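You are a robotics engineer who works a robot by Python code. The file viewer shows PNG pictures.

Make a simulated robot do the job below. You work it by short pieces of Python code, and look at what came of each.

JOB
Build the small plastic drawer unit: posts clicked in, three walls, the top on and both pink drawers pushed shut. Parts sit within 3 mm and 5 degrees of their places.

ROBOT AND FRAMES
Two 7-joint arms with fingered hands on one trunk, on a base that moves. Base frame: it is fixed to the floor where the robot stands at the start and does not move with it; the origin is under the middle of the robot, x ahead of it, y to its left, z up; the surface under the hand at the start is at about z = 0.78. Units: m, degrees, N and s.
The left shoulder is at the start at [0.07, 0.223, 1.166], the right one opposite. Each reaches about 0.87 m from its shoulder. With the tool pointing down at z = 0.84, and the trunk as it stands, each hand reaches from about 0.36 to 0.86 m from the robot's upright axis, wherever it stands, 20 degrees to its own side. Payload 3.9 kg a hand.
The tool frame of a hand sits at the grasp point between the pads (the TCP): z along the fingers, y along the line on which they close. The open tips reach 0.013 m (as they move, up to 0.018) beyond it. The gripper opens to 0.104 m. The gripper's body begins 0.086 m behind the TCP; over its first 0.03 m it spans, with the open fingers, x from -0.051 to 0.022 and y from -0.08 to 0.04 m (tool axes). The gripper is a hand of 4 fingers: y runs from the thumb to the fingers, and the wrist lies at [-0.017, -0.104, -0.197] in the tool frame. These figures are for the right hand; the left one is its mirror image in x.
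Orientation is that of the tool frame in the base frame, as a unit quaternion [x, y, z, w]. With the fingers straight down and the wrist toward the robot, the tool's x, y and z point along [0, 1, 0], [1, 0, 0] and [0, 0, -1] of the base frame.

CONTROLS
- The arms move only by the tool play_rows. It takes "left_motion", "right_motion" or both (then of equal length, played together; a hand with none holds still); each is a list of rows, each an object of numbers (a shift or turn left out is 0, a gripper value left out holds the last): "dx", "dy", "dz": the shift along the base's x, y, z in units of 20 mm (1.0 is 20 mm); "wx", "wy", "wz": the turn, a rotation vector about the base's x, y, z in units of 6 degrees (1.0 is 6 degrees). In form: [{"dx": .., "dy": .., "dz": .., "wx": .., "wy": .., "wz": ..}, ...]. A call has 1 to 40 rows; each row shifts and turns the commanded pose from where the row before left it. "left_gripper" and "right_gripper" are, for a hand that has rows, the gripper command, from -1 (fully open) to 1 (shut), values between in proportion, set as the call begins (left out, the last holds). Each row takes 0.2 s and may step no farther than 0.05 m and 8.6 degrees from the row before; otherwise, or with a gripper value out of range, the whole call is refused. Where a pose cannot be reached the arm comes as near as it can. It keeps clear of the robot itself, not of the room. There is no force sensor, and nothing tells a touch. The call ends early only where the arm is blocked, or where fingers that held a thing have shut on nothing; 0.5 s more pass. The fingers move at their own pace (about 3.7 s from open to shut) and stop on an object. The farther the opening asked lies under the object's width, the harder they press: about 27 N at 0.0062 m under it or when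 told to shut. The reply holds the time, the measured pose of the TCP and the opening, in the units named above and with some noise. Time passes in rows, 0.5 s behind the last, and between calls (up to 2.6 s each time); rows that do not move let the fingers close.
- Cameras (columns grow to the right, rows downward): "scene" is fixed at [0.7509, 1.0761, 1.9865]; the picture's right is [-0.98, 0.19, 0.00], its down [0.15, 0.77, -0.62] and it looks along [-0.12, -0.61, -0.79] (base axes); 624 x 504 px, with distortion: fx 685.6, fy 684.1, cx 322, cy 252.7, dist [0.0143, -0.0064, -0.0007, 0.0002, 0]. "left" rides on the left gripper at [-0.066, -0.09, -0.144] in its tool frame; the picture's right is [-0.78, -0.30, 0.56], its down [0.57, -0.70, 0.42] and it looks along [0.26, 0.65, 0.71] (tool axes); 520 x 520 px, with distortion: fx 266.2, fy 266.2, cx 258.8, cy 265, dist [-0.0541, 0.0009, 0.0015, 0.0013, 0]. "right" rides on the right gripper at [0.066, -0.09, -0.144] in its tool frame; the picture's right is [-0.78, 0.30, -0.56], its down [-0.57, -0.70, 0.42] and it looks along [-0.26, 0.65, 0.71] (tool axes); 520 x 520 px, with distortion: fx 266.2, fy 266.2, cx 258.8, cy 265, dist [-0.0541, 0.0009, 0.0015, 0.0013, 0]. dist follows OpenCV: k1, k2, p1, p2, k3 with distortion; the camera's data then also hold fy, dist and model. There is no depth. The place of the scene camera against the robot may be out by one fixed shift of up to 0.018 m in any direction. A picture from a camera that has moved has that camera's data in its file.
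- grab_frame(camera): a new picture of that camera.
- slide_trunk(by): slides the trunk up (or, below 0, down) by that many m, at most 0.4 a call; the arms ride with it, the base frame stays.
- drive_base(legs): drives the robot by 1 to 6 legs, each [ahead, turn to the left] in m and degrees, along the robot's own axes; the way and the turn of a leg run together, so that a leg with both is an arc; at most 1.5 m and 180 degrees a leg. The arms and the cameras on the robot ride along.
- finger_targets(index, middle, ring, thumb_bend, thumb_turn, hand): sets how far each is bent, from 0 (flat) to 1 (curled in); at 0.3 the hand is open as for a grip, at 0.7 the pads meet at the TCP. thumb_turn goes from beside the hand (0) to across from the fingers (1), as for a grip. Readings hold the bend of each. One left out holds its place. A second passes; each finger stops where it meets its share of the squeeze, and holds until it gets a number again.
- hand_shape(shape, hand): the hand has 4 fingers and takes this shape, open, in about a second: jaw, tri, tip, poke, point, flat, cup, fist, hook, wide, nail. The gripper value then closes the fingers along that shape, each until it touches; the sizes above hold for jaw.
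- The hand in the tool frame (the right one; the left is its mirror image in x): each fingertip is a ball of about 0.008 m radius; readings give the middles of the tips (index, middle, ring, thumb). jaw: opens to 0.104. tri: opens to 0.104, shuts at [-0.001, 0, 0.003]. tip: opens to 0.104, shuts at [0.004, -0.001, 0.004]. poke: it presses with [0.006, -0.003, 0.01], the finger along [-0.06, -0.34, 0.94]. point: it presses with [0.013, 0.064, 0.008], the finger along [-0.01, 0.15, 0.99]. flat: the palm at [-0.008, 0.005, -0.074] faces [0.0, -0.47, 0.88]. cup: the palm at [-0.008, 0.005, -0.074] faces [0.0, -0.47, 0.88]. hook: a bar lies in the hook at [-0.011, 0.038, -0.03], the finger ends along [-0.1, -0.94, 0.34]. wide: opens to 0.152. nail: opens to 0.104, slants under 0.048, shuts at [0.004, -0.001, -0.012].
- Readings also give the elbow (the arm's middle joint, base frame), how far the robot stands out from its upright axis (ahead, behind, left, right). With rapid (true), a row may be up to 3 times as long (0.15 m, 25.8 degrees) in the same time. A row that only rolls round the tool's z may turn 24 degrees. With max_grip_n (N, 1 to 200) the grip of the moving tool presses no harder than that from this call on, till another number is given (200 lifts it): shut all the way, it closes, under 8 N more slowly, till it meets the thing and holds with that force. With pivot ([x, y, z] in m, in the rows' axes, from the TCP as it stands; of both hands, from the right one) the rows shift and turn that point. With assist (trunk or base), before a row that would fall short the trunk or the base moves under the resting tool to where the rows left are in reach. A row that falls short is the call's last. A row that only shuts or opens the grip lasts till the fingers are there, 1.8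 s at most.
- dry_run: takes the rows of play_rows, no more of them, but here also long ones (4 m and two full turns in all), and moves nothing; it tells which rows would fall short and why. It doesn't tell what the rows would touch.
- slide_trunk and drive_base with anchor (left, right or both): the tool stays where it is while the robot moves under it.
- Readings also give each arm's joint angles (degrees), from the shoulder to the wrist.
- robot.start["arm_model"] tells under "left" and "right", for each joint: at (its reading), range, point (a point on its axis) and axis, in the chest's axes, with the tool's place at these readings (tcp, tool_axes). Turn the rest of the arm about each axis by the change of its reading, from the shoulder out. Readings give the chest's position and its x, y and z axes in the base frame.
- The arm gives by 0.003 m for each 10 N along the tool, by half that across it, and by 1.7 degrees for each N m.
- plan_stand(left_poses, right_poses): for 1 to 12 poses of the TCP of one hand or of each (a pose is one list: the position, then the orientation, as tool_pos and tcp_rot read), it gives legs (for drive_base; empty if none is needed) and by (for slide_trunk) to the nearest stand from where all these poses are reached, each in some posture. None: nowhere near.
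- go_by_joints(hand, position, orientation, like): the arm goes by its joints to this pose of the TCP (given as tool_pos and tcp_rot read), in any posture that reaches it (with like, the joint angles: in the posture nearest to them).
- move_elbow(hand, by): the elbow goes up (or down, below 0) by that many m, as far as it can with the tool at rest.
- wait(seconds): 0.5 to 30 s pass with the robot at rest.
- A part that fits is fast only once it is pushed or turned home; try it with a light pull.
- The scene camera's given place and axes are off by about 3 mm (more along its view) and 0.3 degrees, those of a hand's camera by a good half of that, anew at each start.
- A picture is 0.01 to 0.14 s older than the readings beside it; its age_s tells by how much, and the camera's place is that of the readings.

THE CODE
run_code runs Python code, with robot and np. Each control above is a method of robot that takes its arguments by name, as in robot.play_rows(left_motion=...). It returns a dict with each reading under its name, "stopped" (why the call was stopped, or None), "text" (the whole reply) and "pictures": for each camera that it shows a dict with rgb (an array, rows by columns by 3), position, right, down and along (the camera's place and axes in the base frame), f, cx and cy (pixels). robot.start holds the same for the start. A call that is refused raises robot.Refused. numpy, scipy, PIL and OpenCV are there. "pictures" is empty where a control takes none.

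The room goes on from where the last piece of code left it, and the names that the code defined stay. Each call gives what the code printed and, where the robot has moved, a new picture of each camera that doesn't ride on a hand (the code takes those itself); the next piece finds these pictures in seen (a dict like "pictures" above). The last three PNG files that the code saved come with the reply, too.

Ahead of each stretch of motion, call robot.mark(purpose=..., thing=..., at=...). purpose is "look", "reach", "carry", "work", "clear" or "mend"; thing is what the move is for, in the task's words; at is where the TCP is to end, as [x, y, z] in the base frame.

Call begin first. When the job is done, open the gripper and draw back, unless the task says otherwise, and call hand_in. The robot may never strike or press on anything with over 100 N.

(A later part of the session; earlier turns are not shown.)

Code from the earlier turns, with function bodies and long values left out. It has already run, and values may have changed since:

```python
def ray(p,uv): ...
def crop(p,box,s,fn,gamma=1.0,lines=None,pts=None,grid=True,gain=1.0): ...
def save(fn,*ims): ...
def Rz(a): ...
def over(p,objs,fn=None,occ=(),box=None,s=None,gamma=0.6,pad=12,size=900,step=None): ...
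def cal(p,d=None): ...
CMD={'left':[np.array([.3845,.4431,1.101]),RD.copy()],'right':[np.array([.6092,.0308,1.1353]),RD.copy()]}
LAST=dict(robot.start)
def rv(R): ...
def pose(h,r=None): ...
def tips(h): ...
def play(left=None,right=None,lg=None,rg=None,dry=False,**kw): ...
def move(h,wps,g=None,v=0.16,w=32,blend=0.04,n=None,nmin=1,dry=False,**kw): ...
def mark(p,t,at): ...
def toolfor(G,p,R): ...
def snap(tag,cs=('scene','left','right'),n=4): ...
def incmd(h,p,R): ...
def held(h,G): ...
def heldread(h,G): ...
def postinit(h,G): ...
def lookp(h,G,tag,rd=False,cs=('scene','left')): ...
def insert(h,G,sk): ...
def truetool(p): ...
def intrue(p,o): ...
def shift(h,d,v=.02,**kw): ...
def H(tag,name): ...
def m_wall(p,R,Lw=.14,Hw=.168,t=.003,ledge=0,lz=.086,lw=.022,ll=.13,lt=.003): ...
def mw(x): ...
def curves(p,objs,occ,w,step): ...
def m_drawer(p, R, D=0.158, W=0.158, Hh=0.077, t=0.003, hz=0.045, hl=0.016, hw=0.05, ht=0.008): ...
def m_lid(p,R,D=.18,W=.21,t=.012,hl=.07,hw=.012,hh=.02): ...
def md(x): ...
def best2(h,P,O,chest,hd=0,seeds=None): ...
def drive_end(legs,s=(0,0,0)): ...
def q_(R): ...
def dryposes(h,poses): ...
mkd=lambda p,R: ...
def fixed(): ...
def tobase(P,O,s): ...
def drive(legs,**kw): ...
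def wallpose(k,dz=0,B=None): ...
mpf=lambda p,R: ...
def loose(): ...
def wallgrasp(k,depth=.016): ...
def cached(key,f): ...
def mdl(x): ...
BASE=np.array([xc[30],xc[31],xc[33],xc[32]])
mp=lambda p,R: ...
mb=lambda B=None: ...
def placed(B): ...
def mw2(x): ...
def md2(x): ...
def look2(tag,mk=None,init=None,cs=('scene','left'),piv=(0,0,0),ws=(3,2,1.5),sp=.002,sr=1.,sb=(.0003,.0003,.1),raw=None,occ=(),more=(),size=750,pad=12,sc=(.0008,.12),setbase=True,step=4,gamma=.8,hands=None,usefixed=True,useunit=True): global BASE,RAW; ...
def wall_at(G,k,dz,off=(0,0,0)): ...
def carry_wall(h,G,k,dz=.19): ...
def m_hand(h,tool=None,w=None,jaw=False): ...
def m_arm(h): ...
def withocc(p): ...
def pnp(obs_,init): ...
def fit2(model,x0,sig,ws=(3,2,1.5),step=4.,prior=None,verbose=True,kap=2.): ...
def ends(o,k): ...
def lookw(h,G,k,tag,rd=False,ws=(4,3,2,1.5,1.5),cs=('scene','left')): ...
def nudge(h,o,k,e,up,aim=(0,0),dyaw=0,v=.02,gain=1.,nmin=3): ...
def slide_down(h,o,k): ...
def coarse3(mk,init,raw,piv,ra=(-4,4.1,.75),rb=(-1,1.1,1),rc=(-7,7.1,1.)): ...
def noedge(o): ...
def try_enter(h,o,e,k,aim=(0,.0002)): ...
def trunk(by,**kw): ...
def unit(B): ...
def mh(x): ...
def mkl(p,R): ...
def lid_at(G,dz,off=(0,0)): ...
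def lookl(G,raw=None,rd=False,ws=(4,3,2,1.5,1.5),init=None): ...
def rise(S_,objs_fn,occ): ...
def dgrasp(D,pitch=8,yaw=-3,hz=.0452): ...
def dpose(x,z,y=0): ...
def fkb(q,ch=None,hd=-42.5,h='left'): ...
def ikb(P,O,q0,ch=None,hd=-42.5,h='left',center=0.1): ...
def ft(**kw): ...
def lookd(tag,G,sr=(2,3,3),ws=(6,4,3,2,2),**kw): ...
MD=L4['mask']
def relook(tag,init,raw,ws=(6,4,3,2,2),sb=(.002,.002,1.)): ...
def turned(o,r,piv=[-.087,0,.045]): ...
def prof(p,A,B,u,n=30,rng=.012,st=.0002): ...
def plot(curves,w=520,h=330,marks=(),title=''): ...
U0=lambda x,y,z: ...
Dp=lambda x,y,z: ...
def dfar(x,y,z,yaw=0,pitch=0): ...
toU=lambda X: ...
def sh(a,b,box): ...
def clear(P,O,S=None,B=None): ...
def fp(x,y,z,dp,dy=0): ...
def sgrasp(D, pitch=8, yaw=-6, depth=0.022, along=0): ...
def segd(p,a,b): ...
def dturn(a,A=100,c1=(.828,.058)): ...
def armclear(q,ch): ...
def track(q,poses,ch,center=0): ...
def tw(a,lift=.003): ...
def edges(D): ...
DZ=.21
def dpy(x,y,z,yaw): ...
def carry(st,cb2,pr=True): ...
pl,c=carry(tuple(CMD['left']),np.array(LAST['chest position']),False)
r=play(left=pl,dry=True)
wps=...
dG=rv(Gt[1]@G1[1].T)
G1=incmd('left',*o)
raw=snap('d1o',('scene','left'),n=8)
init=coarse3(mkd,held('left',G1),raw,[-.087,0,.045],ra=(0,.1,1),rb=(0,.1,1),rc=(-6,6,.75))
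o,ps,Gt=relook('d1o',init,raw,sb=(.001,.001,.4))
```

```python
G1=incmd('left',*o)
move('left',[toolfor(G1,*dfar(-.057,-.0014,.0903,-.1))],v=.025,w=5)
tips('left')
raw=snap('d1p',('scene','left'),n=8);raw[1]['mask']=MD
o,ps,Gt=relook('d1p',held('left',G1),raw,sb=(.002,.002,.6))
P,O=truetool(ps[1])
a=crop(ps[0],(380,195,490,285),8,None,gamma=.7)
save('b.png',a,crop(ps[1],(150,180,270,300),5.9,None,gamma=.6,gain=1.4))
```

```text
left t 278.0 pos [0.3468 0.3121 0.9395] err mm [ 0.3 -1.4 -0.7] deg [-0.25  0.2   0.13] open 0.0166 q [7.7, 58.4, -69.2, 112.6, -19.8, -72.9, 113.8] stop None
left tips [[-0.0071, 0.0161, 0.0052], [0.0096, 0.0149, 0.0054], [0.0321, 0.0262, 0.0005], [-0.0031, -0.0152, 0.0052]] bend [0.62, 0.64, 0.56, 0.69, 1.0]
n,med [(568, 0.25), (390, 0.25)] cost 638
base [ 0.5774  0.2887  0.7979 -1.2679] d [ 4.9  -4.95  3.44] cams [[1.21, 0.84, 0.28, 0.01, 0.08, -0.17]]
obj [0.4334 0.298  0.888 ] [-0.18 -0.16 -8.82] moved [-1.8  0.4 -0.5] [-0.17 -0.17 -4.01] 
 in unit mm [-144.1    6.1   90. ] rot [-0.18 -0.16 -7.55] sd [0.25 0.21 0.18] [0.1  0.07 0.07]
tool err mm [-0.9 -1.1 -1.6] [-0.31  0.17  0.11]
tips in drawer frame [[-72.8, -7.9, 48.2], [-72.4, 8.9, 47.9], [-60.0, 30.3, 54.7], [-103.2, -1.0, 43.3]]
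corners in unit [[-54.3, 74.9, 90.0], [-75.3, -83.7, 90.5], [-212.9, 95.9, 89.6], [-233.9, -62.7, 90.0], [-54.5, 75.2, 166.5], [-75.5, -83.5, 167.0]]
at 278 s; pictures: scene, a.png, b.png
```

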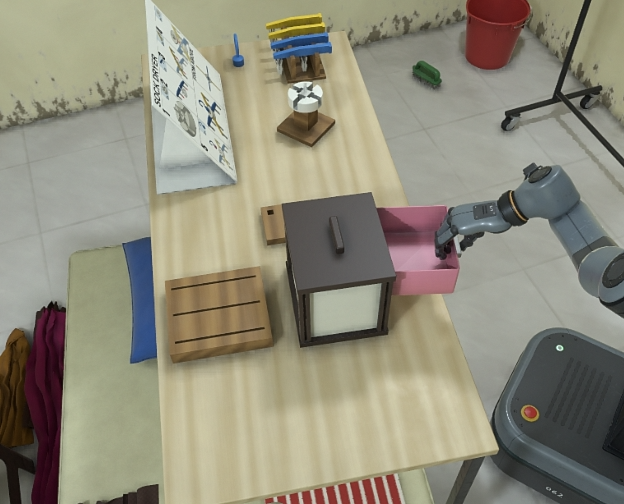

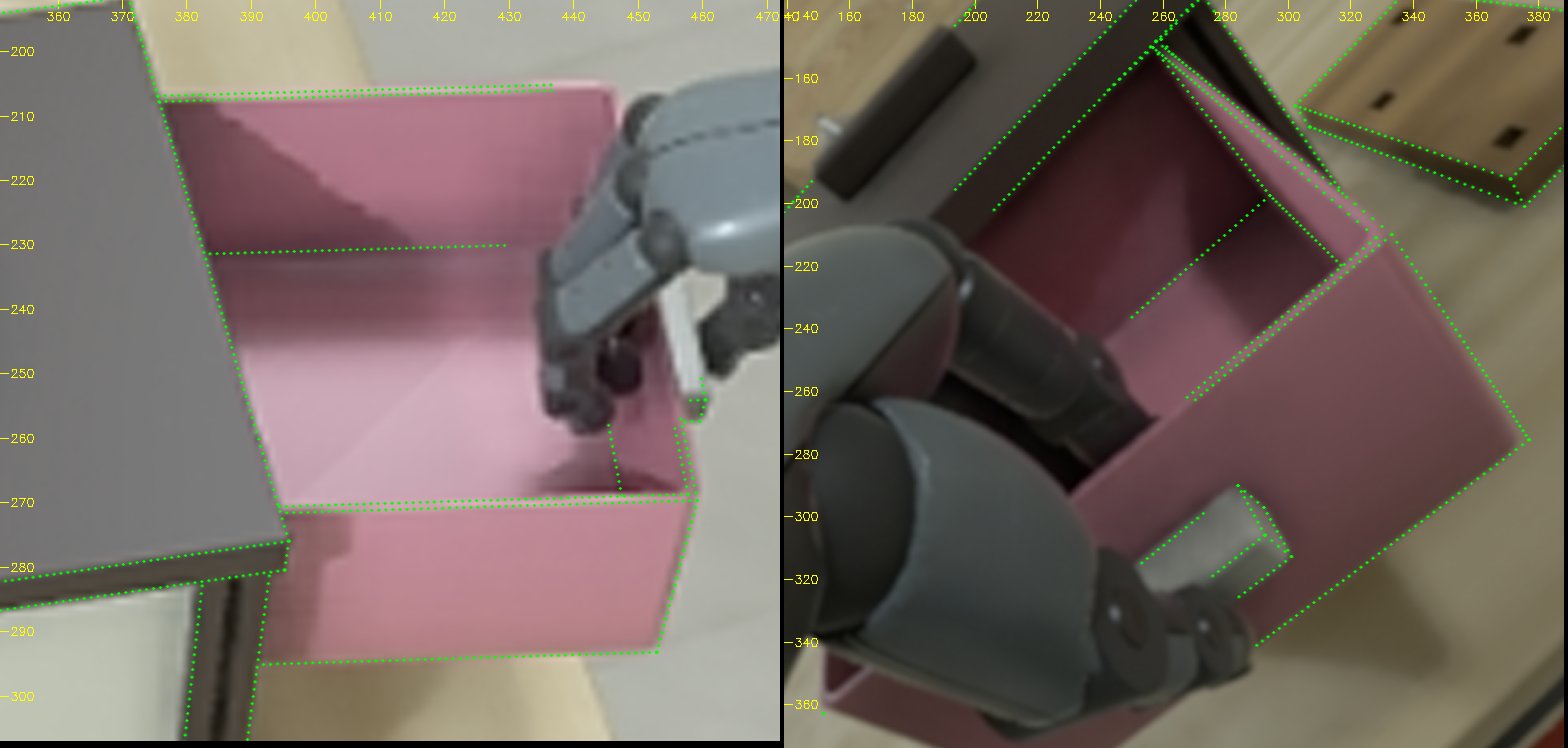

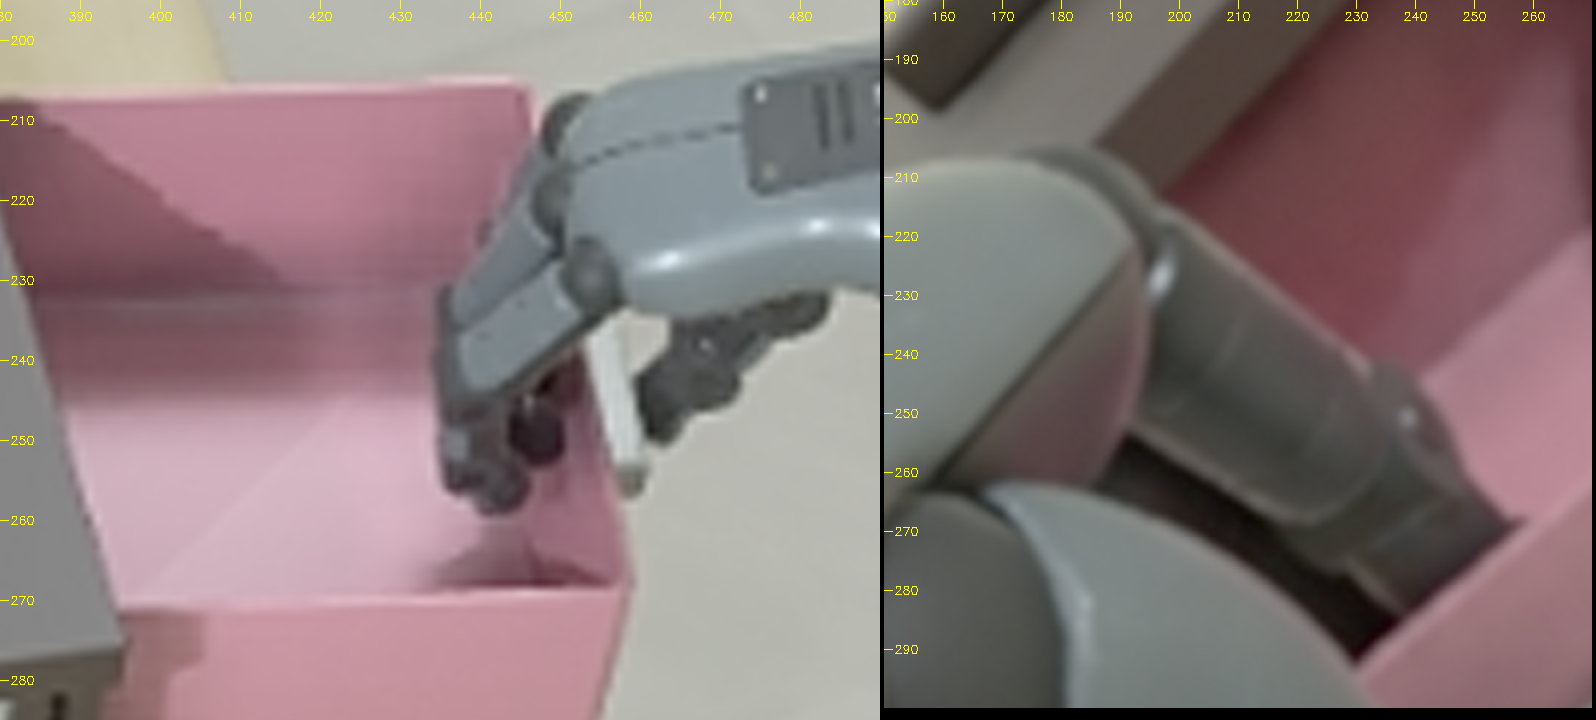

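```python
o,ps,Gt=relook('d1p',o,raw,sb=(.002,.002,.6),ws=(3,2,2))
save('a.png',crop(ps[0],(270,180,410,355),5.5,None,gamma=.7),over(ps[0],unit(BASE)+[mkd(*o)],box=(270,180,410,355),s=5.5))
pr=cal(snap('d1p',('right',),n=8)[0])
save('b.png',crop(pr,(0,50,130,230),5.5,None,gamma=.7),over(pr,unit(BASE)+[mkd(*o)],box=(0,50,130,230),s=5.5))
def farof(D): return (toU(D[0]+D[1]@[.08,0,0])*1000).round(1),rv(Rz(-BASE[3])@D[1]).round(2)
print(farof(o),farof(held('left',G1)))
```

```text
n,med [(568, 0.25), (391, 0.25)] cost 616
base [ 0.5774  0.2887  0.7979 -1.2546] d [ 0.01 -0.01  0.01] cams [[1.22, 0.84, 0.25, 0.01, 0.08, -0.17]]
obj [0.4334 0.298  0.888 ] [-0.19 -0.16 -8.82] moved [-0. -0.  0.] [-0.01 -0.   -0.01] 
 in unit mm [-144.2    6.1   90. ] rot [-0.19 -0.16 -7.57] sd [0.26 0.21 0.18] [0.1  0.07 0.07]
tool err mm [-0.9 -1.1 -1.6] [-0.31  0.17  0.11]
tips in drawer frame [[-72.8, -7.9, 48.2], [-72.4, 8.9, 47.9], [-60.0, 30.3, 54.8], [-103.2, -1.0, 43.3]]
corners in unit [[-54.3, 74.9, 90.0], [-75.4, -83.7, 90.5], [-212.9, 96.0, 89.5], [-234.0, -62.6, 90.0], [-54.5, 75.2, 166.5], [-75.6, -83.4, 167.0]]
(array([-64.9,  -4.4,  90.3]), array([-0.19, -0.16, -7.57])) (array([-62. ,   6.9,  90.3]), array([ 0.  ,  0.  , -3.55]))
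at 278 s; pictures: a.png, b.png
```

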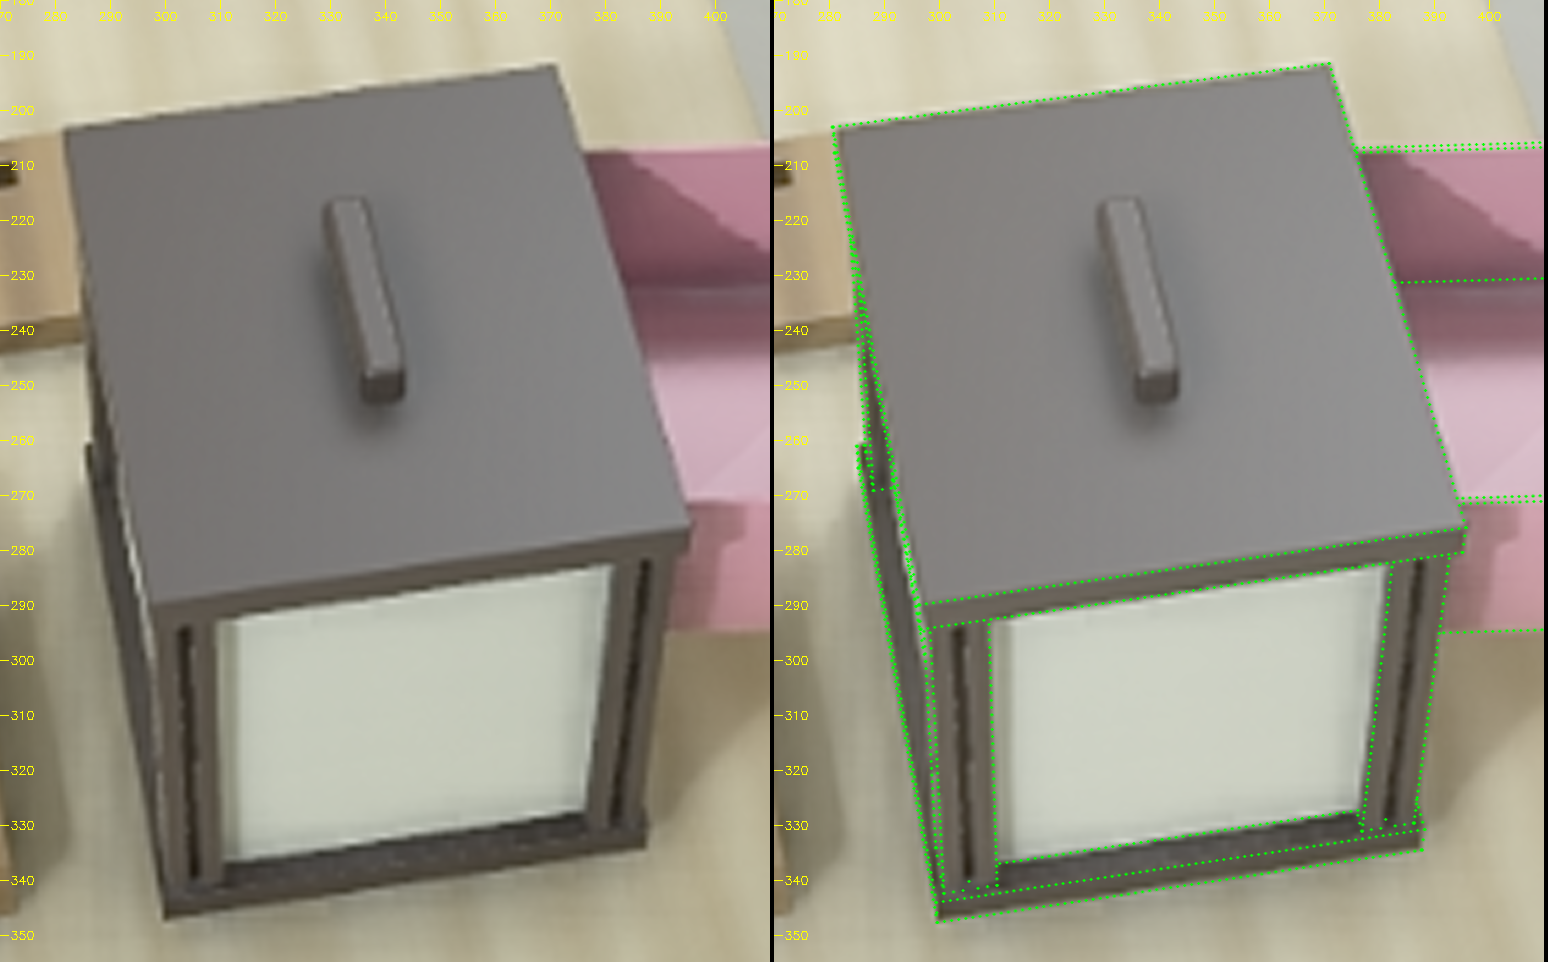

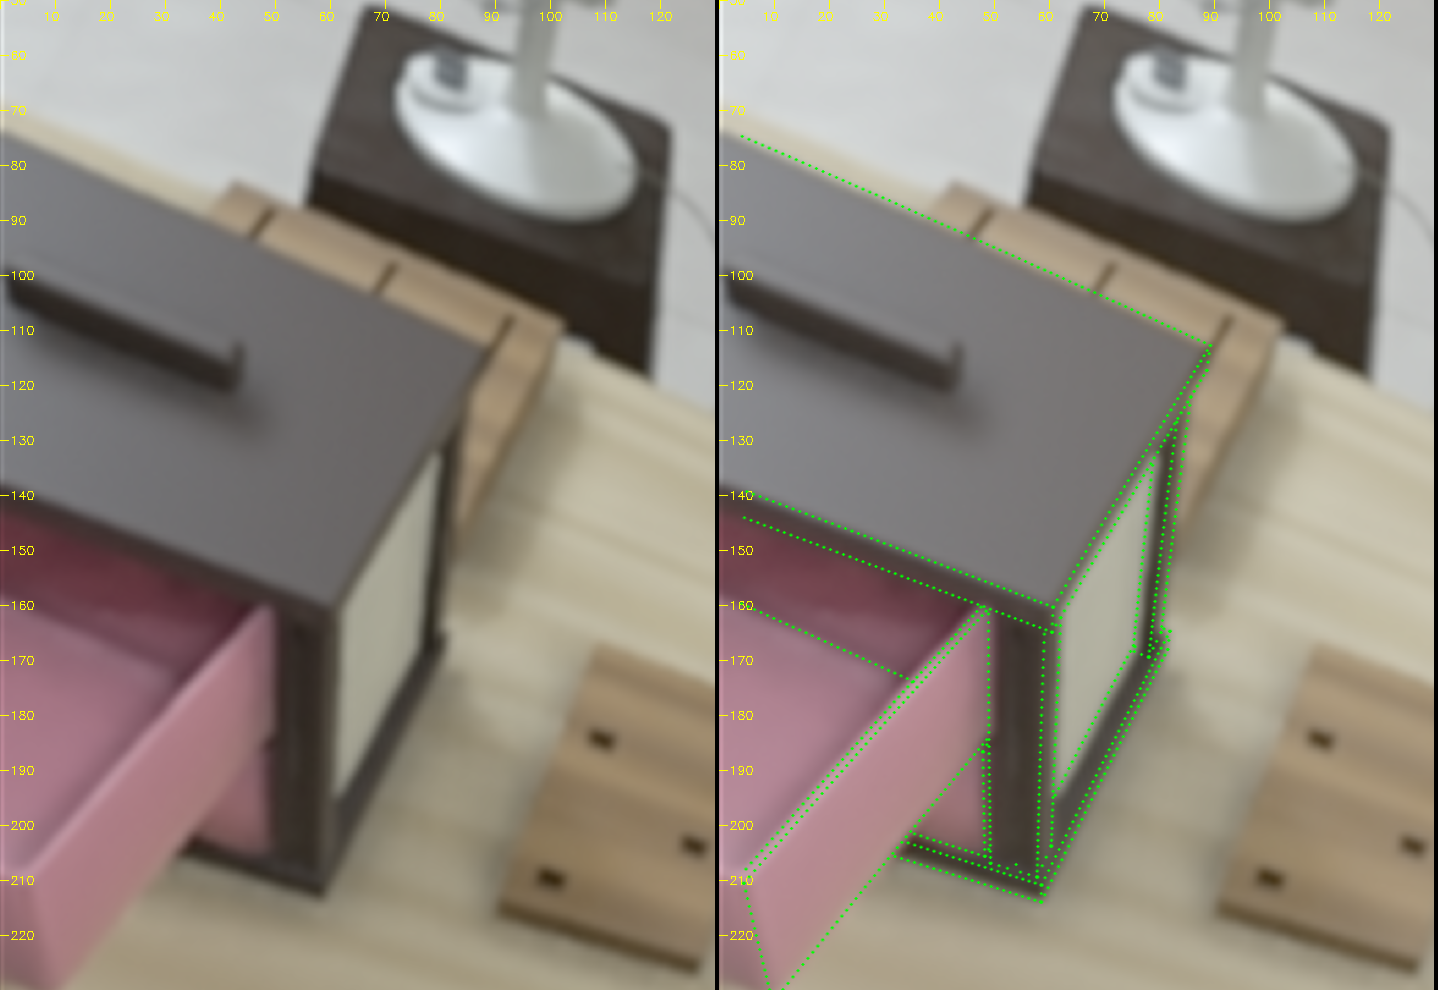

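```python
G1=incmd('left',*o)
T=toolfor(G1,*dfar(-.0727,-.002,.0903,-4.5))
mark('mend','pink drawer',T[0])
move('left',[toolfor(G1,*dfar(-.069,-.004,.0903,-7.4)),T],v=.02,w=5,blend=.001)
tips('left')
raw=snap('d1q',('scene','left'),n=8);raw[1]['mask']=MD
init=coarse3(mkd,held('left',G1),raw,[-.087,0,.045],ra=(0,.1,1),rb=(0,.1,1),rc=(-3,6,.75))
o,ps,Gt=relook('d1q',init,raw,sb=(.002,.002,.6))
print(farof(o),farof(held('left',G1)))
```

```text
left t 279.6 pos [0.3405 0.3043 0.9398] err mm [ 2.9 -2.7 -0.9] deg [-0.12  0.08  0.1 ] open 0.0166 q [7.9, 55.4, -68.6, 112.4, -18.8, -77.3, 113.6] stop None
left tips [[-0.0071, 0.0161, 0.0052], [0.0096, 0.0149, 0.0054], [0.0321, 0.0262, 0.0005], [-0.0031, -0.0152, 0.0052]] bend [0.62, 0.64, 0.56, 0.69, 1.0]
coarse [(314, [0.0, 0.0, 0.0]), (308, [0.0, 0.0, -0.8]), (289, [0.0, 0.0, 0.8])]
n,med [(573, 0.13), (393, 0.25)] cost 598
base [ 0.5775  0.2885  0.7979 -1.1434] d [ 0.13 -0.16  0.11] cams [[0.21, 0.39, -0.23, -0.07, 0.0, -0.14]]
obj [0.4282 0.2955 0.8891] [-0.48 -0.08 -5.65] moved [ 3.1 -0.2  0.8] [-0.48 -0.1   0.1 ] 
 in unit mm [-149.5    4.    91.2] rot [-0.48 -0.08 -4.51] sd [0.25 0.2  0.18] [0.09 0.07 0.07]
tool err mm [ 2.2 -1.4 -1.1] [-0.17  0.21  0.18]
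tips in drawer frame [[-72.8, -7.7, 47.8], [-72.4, 9.1, 47.8], [-60.0, 30.4, 54.8], [-103.2, -0.8, 43.2]]
corners in unit [[-63.4, 77.5, 90.7], [-76.0, -82.0, 92.0], [-222.9, 90.1, 90.4], [-235.5, -69.4, 91.7], [-63.5, 78.1, 167.2], [-76.1, -81.4, 168.5]]
(array([-69.7,  -2.3,  91.3]), array([-0.48, -0.08, -4.51])) (array([-72.8,  -1.7,  90.3]), array([ 0.  ,  0.  , -4.61]))
at 280 s; pictures: scene, a.png
```

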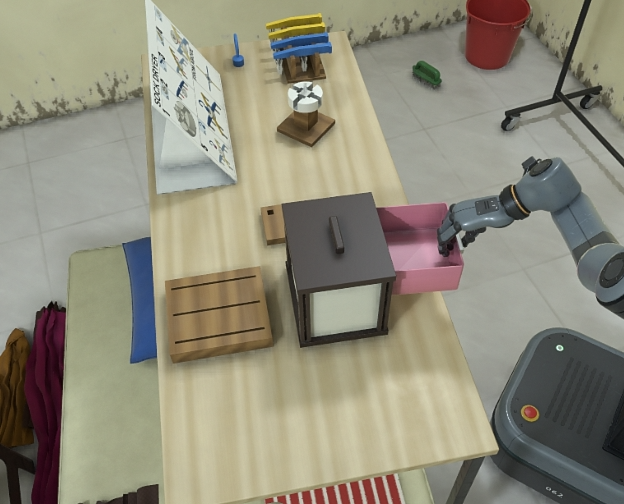

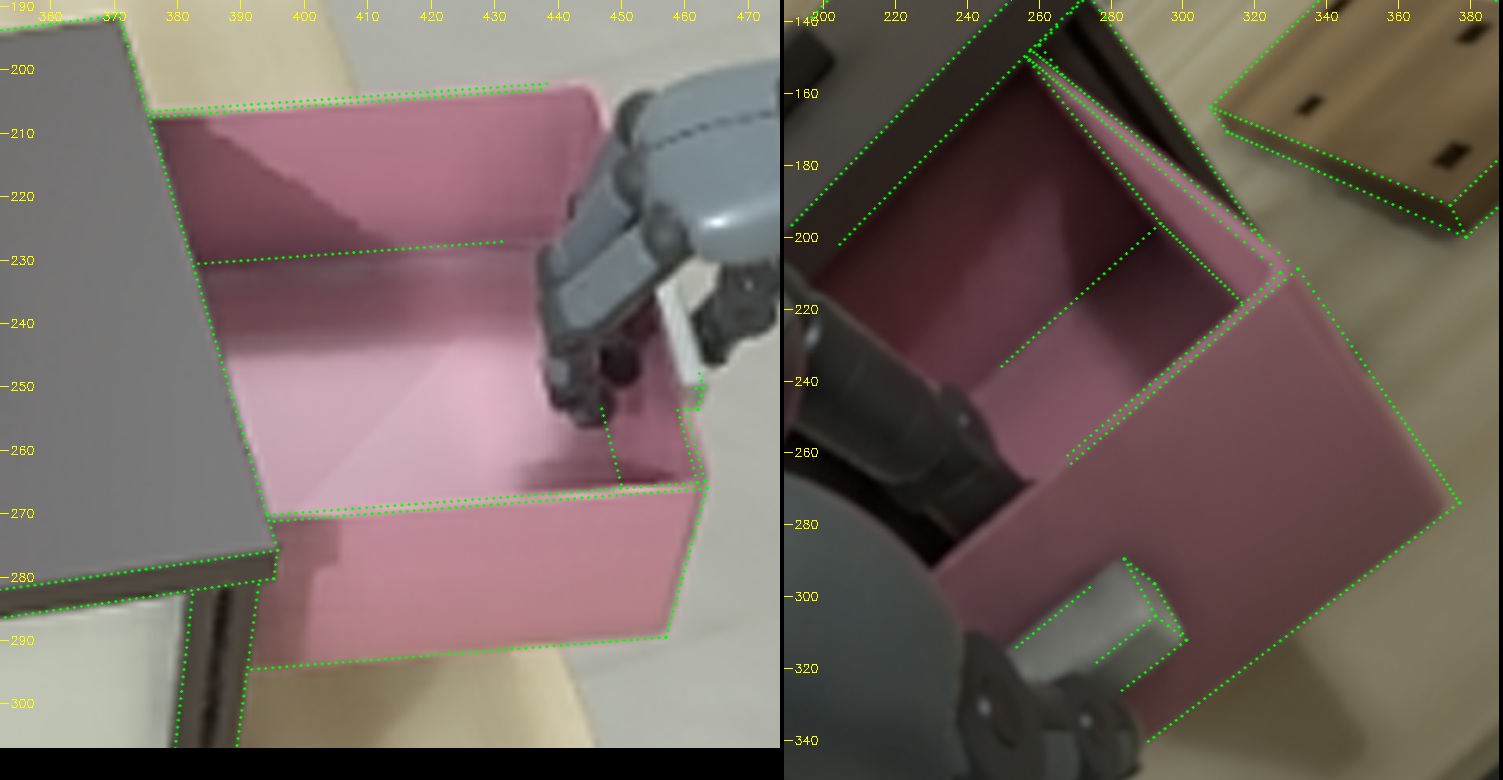

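```python
G1=incmd('left',*o)
T=toolfor(G1,*dfar(-.0645,.0003,.0903,0))
mark('mend','pink drawer',T[0])
move('left',[toolfor(G1,*dfar(-.0705,.0002,.0903,-4.1)),T],v=.016,w=4,blend=.001)
tips('left')
raw=snap('d1r',('scene','left'),n=8);raw[1]['mask']=MD
init=coarse3(mkd,held('left',G1),raw,[-.087,0,.045],ra=(0,.1,1),rb=(0,.1,1),rc=(-4.5,6,.75))
o,ps,Gt=relook('d1r',init,raw,sb=(.002,.002,.6))
print(farof(o),farof(held('left',G1)))
```

```text
left t 281.3 pos [0.3439 0.2936 0.9396] err mm [ 1.9 -2.  -0.4] deg [ 0.01 -0.05  0.13] open 0.0166 q [9.2, 51.0, -67.4, 110.0, -16.6, -81.9, 113.4] stop None
left tips [[-0.0071, 0.0161, 0.0052], [0.0096, 0.0149, 0.0054], [0.0321, 0.0262, 0.0005], [-0.0031, -0.0152, 0.0052]] bend [0.62, 0.64, 0.56, 0.69, 1.0]
coarse [(341, [0.0, 0.0, 0.0]), (328, [0.0, 0.0, -0.8]), (325, [0.0, 0.0, 0.8])]
n,med [(572, 0.25), (406, 0.25)] cost 601
base [ 0.5775  0.2885  0.7979 -1.1676] d [-0.02 -0.04 -0.02] cams [[0.32, -0.82, 1.58, -0.1, 0.06, -0.16]]
obj [0.4328 0.2911 0.8886] [-0.37  0.1  -1.07] moved [-0.2 -0.4  0.6] [-0.37  0.1   0.07] 
 in unit mm [-144.7   -0.3   90.7] rot [-0.37  0.1   0.1 ] sd [0.25 0.2  0.18] [0.1  0.07 0.07]
tool err mm [ 2.3 -1.6 -0.7] [-0.13  0.08  0.2 ]
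tips in drawer frame [[-72.7, -7.6, 47.6], [-72.3, 9.1, 47.7], [-59.9, 30.4, 55.0], [-103.1, -0.7, 42.9]]
corners in unit [[-64.9, 79.8, 90.1], [-64.6, -80.2, 91.1], [-224.8, 79.5, 90.3], [-224.6, -80.5, 91.4], [-64.7, 80.3, 166.6], [-64.4, -79.7, 167.6]]
(array([-64.7,  -0.2,  90.6]), array([-0.37,  0.1 ,  0.1 ])) (array([-64.5,   0.3,  90.3]), array([0.  , 0.  , 0.02]))
at 281 s; pictures: scene, a.png
```

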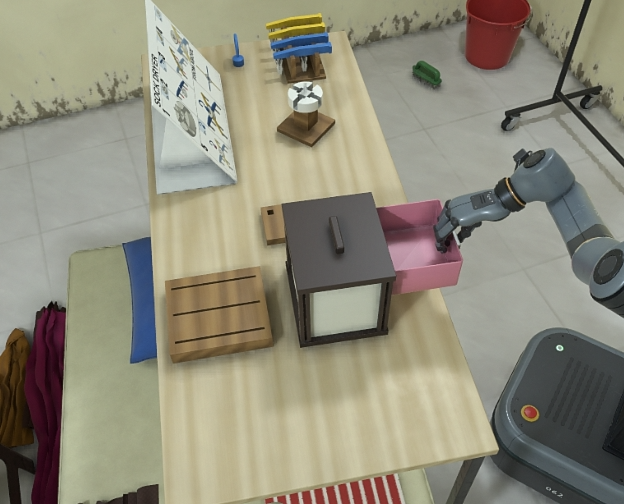

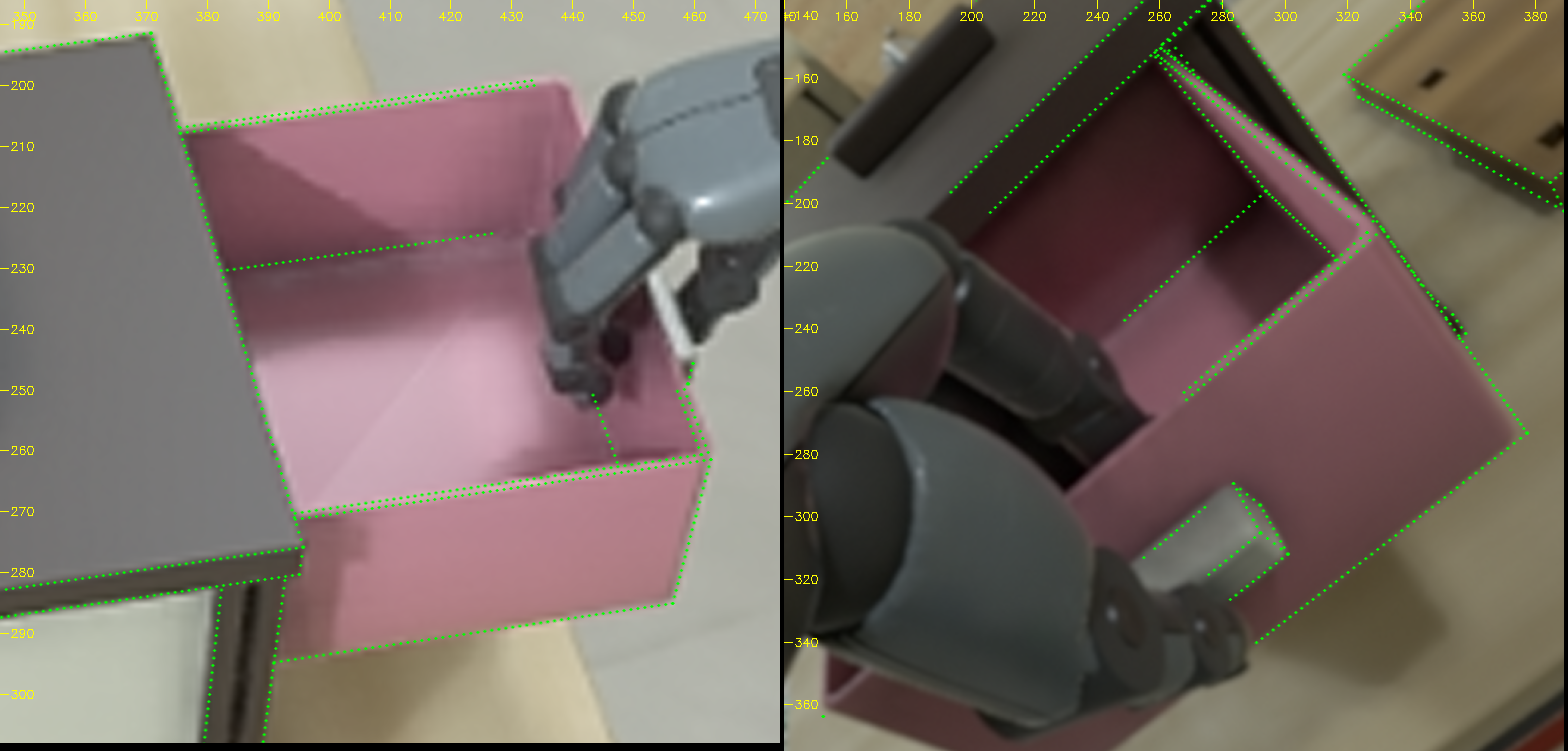

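```python
P,O=truetool(ps[1]);S=ps[0]
for uv,xt in (((433,228),.011),((434.5,238),.032),((436,247),.032),((447,208),.011)):
    d=np.ravel(ray(S,uv));c=S['position'];t=(xt-(c-P)@O[:,0])/(d@O[:,0]);X=c+t*d;print(uv,((X-P)@O*1000).round(),'in drawer',((X-o[0])@o[1]*1000).round())
G1=incmd('left',*o)
mark('carry','pink drawer',toolfor(G1,*dfar(.02,-.0007,.089))[0])
move('left',[toolfor(G1,*dfar(-.056,-.0008,.0905))],v=.02,w=4)
raw=snap('d1s',('scene','left'));raw[1]['mask']=MD;B_=BASE.copy()
o,ps,Gt=relook('d1s',held('left',G1),raw,sb=(.002,.002,.6));print(farof(o))
if np.abs(BASE-B_)[:2].max()<.0008 and abs(farof(o)[1][2])<.8 and farof(o)[0][0]>-61:
    G1=incmd('left',*o)
    move('left',[toolfor(G1,*dfar(.008,-.0008,.0895))],v=.05,w=4);tips('left')
    raw=snap('d1t',('scene','left'),n=8);raw[1]['mask']=MD
    o,ps,Gt=relook('d1t',held('left',G1),raw,sb=(.002,.002,.6));print(farof(o))
    save('b.png',crop(ps[0],(360,195,450,285),9,None,gamma=.7),crop(ps[1],(150,180,270,300),5.9,None,gamma=.6,gain=1.4))
```

```text
(433, 228) [ 11.  53. -36.] in drawer [-42.   6.  94.]
(434.5, 238) [ 32.  52. -31.] in drawer [-39.  27.  90.]
(436, 247) [32. 42. -5.] in drawer [-45.  29.  63.]
(447, 208) [ 11.  42. -92.] in drawer [-61.   7. 148.]
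left t 282.5 pos [0.353  0.2923 0.939 ] err mm [ 2.4 -2.5 -0.6] deg [-0.36  0.05  0.23] open 0.0166 q [9.7, 51.0, -66.8, 109.0, -15.9, -81.0, 113.0] stop None
n,med [(564, 0.18), (413, 0.25)] cost 592
base [ 0.5775  0.2885  0.7979 -1.1635] d [ 0.01 -0.01  0.  ] cams [[0.53, 0.89, -0.07, -0.09, 0.03, -0.14]]
obj [0.4408 0.2905 0.8876] [-0.31 -0.05 -0.42] moved [-0.7 -0.8 -0.9] [-0.31 -0.05  0.74] 
 in unit mm [-136.7   -0.7   89.6] rot [-0.31 -0.05  0.74] sd [0.24 0.21 0.19] [0.1  0.11 0.08]
tool err mm [ 1.5 -2.3 -1.6] [-0.49  0.17  0.33]
tips in drawer frame [[-72.8, -7.7, 47.7], [-72.3, 9.1, 47.8], [-59.6, 30.2, 55.0], [-103.2, -0.4, 43.1]]
corners in unit [[-57.7, 80.3, 89.3], [-55.7, -79.7, 90.1], [-217.7, 78.3, 89.1], [-215.7, -81.7, 90.0], [-57.8, 80.7, 165.8], [-55.7, -79.2, 166.6]]
(array([-56.7,   0.3,  89.7]), array([-0.31, -0.05,  0.74]))
left t 284.8 pos [0.4162 0.2929 0.9373] err mm [ 0.8 -1.3 -2.3] deg [-0.2   0.07  0.27] open 0.0166 q [13.4, 54.2, -64.0, 103.6, -10.3, -73.1, 110.3] stop None
left tips [[-0.0071, 0.0161, 0.0052], [0.0096, 0.0149, 0.0054], [0.0321, 0.0262, 0.0005], [-0.0031, -0.0152, 0.0052]] bend [0.62, 0.64, 0.56, 0.69, 1.0]
n,med [(515, 0.25), (469, 0.25)] cost 618
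base [ 0.5776  0.2884  0.7979 -1.1243] d [ 0.05 -0.02  0.04] cams [[0.08, -0.44, 1.8, 0.09, 0.12, -0.22]]
obj [0.5051 0.2904 0.8885] [-0.18  0.02 -1.03] moved [-0.4  1.2  1.1] [-0.18  0.01  0.14] 
 in unit mm [-72.5   0.5  90.6] rot [-0.18  0.01  0.1 ] sd [0.2  0.18 0.19] [0.08 0.11 0.07]
tool err mm [ 2.4 -1.5 -1.9] [-0.42  0.01  0.18]
tips in drawer frame [[-71.5, -8.2, 46.3], [-70.9, 8.6, 46.4], [-58.1, 29.6, 53.7], [-101.8, -0.7, 41.6]]
corners in unit [[7.4, 80.7, 90.3], [7.6, -79.3, 90.8], [-152.6, 80.4, 90.4], [-152.4, -79.6, 90.9], [7.4, 80.9, 166.8], [7.7, -79.1, 167.3]]
(array([ 7.5,  0.7, 90.6]), array([-0.18,  0.01,  0.1 ]))
at 285 s; pictures: scene, a.png, b.png
```

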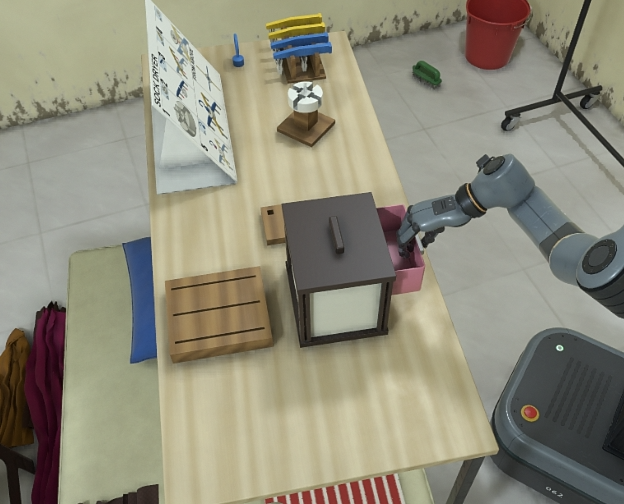

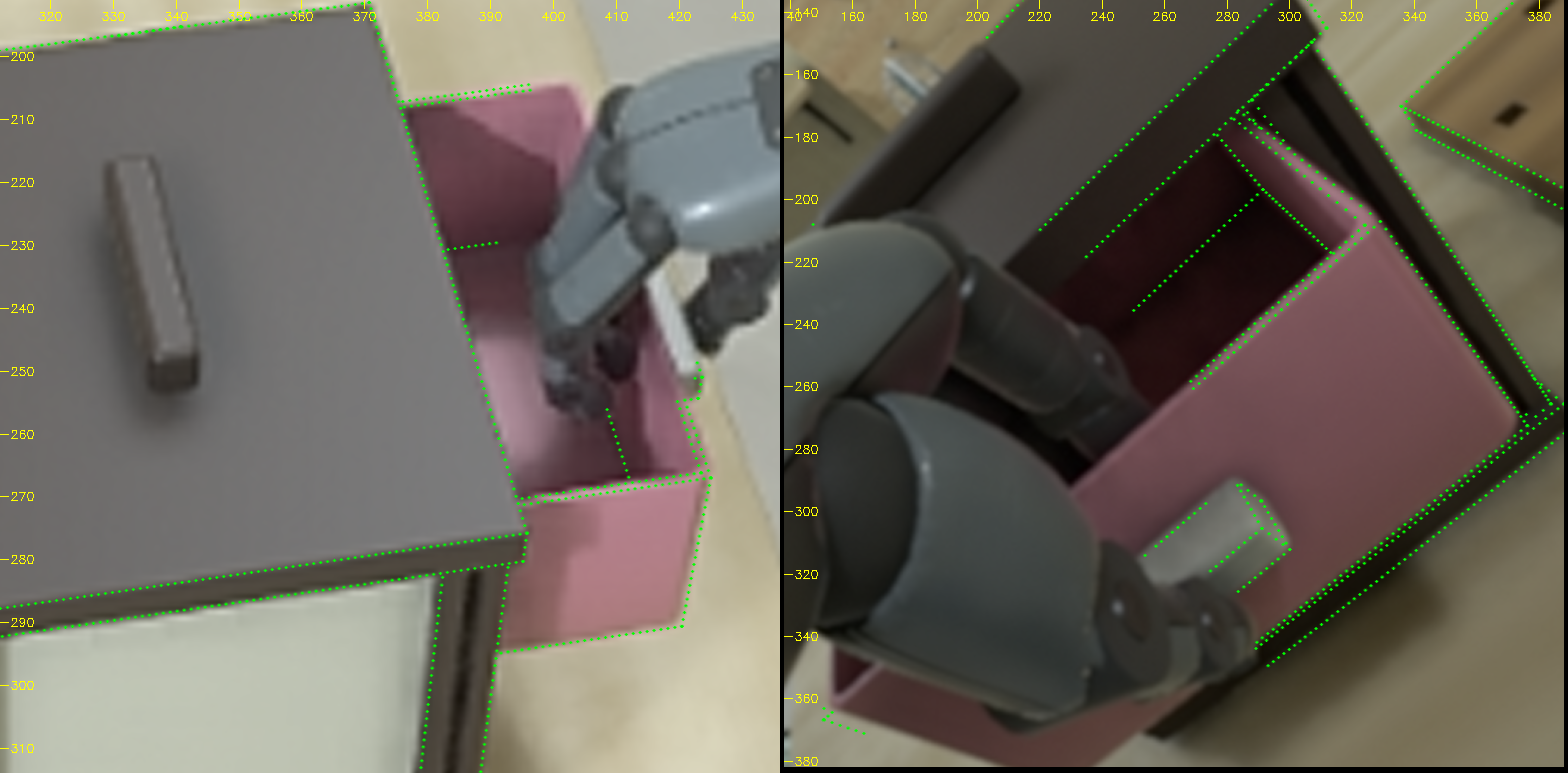

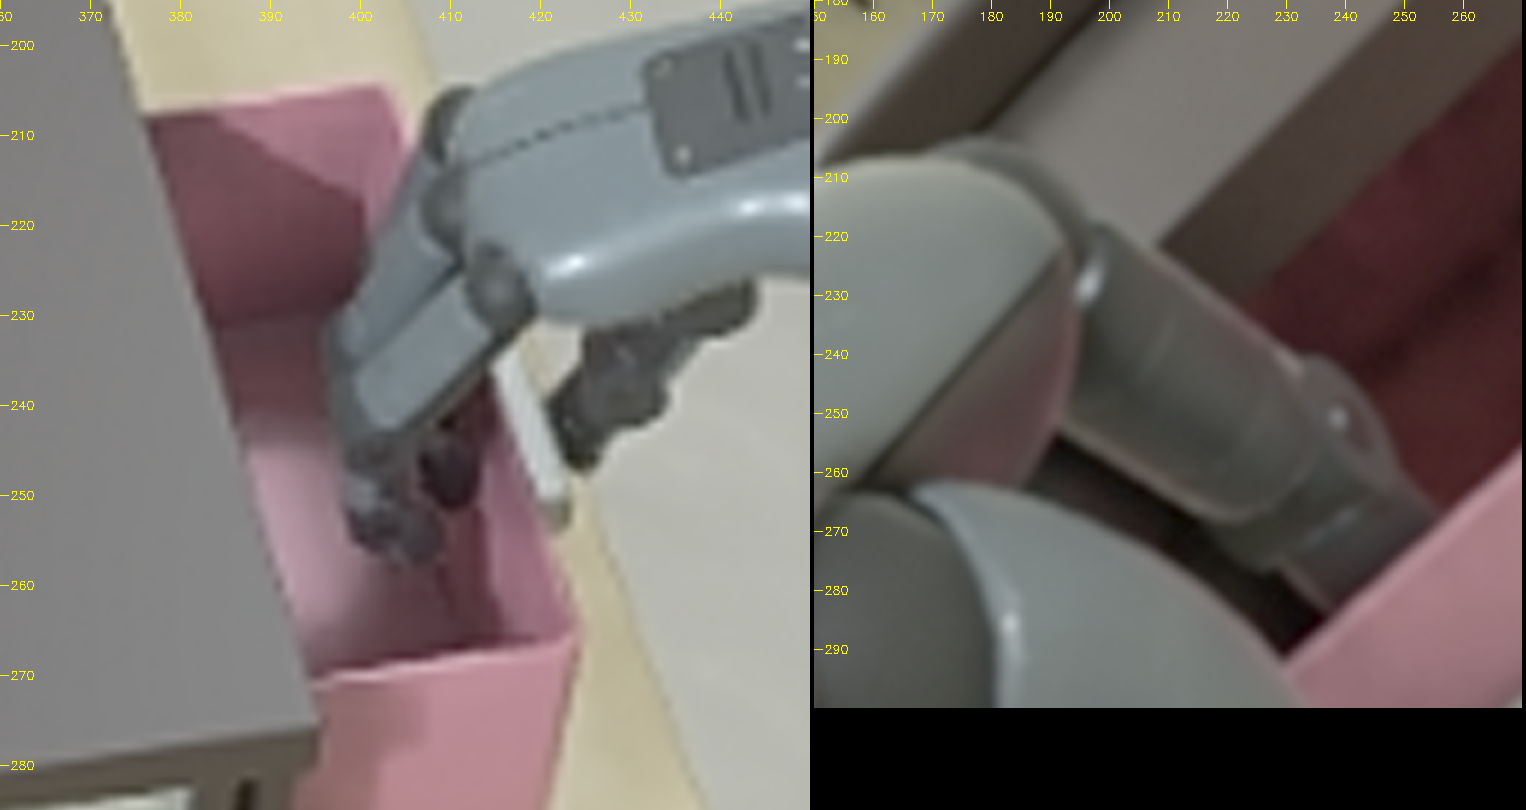

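```python
shift('left',[.014,-.0008,-.002],v=.025)
raw=snap('d1u',('scene','left'),n=8);raw[1]['mask']=MD
o,ps,Gt=relook('d1u',held('left',G1),raw,sb=(.002,.002,.6));print(farof(o))
mark('clear','pink drawer',CMD['left'][0]+[0,0,.05])
ft(index=0.53,middle=0.58,ring=0.55,thumb_bend=0.54)
raw=snap('d1v',('scene','left'),n=8);raw[1]['mask']=MD
o,ps,Gt=relook('d1v',o,raw,sb=(.002,.002,.6),ws=(10,6,4,3,2,2));print(farof(o))
save('b.png',crop(ps[0],(360,195,450,285),9,None,gamma=.7),crop(ps[1],(150,140,400,390),2.9,None,gamma=.6,gain=1.4))
```

```text
left t 286.2 pos [0.4316 0.2901 0.9361] err mm [ 2.2 -3.  -1.5] deg [-0.3  -0.17  0.26] open 0.0163 q [14.2, 54.0, -63.2, 101.6, -9.3, -71.5, 109.5] stop None
n,med [(505, 0.25), (504, 0.25)] cost 634
base [ 0.5775  0.2884  0.7979 -1.1197] d [-0.02 -0.02  0.  ] cams [[-0.86, -0.18, 0.62, -0.04, 0.07, -0.03]]
obj [0.5195 0.2906 0.8875] [ 0.28 -0.05  0.28] moved [-0.1  0.1  2. ] [ 0.28 -0.05  1.44] 
 in unit mm [-58.1   1.   89.5] rot [ 0.28 -0.05  1.4 ] sd [0.21 0.17 0.2 ] [0.08 0.11 0.07]
tool err mm [ 2.3 -2.4 -0.7] [-0.43 -0.03  0.3 ]
tips in drawer frame [[-71.3, -9.2, 46.7], [-71.1, 8.4, 46.7], [-57.9, 29.3, 53.8], [-102.0, -0.3, 41.5]]
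corners in unit [[19.9, 83.0, 90.0], [23.8, -77.0, 89.2], [-140.0, 79.0, 89.9], [-136.1, -80.9, 89.1], [19.8, 82.6, 166.5], [23.8, -77.4, 165.7]]
(array([21.9,  3. , 89.6]), array([ 0.28, -0.05,  1.4 ]))
left tips [[-0.0085, 0.0287, 0.0045], [0.0108, 0.0248, 0.0032], [0.0314, 0.0272, 0.0003], [0.001, -0.032, 0.0031]] bend [0.53, 0.57, 0.55, 0.54, 1.0]
open 0.0473 fingers None
n,med [(498, 0.25), (506, 0.23)] cost 615
base [ 0.5776  0.2884  0.7979 -1.101 ] d [ 0.05 -0.02  0.02] cams [[-0.44, -0.06, 0.11, 0.04, 0.03, -0.02]]
obj [0.5196 0.2907 0.8865] [-0.1   0.05  0.25] moved [ 0.2  0.5 -0.8] [-0.38  0.1  -0.03] 
 in unit mm [-58.    1.2  88.6] rot [-0.1   0.05  1.35] sd [0.18 0.16 0.18] [0.08 0.11 0.07]
tool err mm [ 2.9 -2.8 -0.3] [-0.33  0.35  0.3 ]
tips in drawer frame [[-59.6, -12.1, 50.3], [-61.2, 7.5, 51.6], [-56.6, 27.6, 55.4], [-118.1, 5.2, 42.9]]
corners in unit [[20.0, 83.0, 88.4], [23.8, -76.9, 88.7], [-139.9, 79.3, 88.5], [-136.1, -80.7, 88.8], [20.1, 83.2, 164.9], [23.9, -76.8, 165.2]]
(array([21.9,  3.1, 88.5]), array([-0.1 ,  0.05,  1.35]))
at 287 s; pictures: scene, a.png, b.png
```

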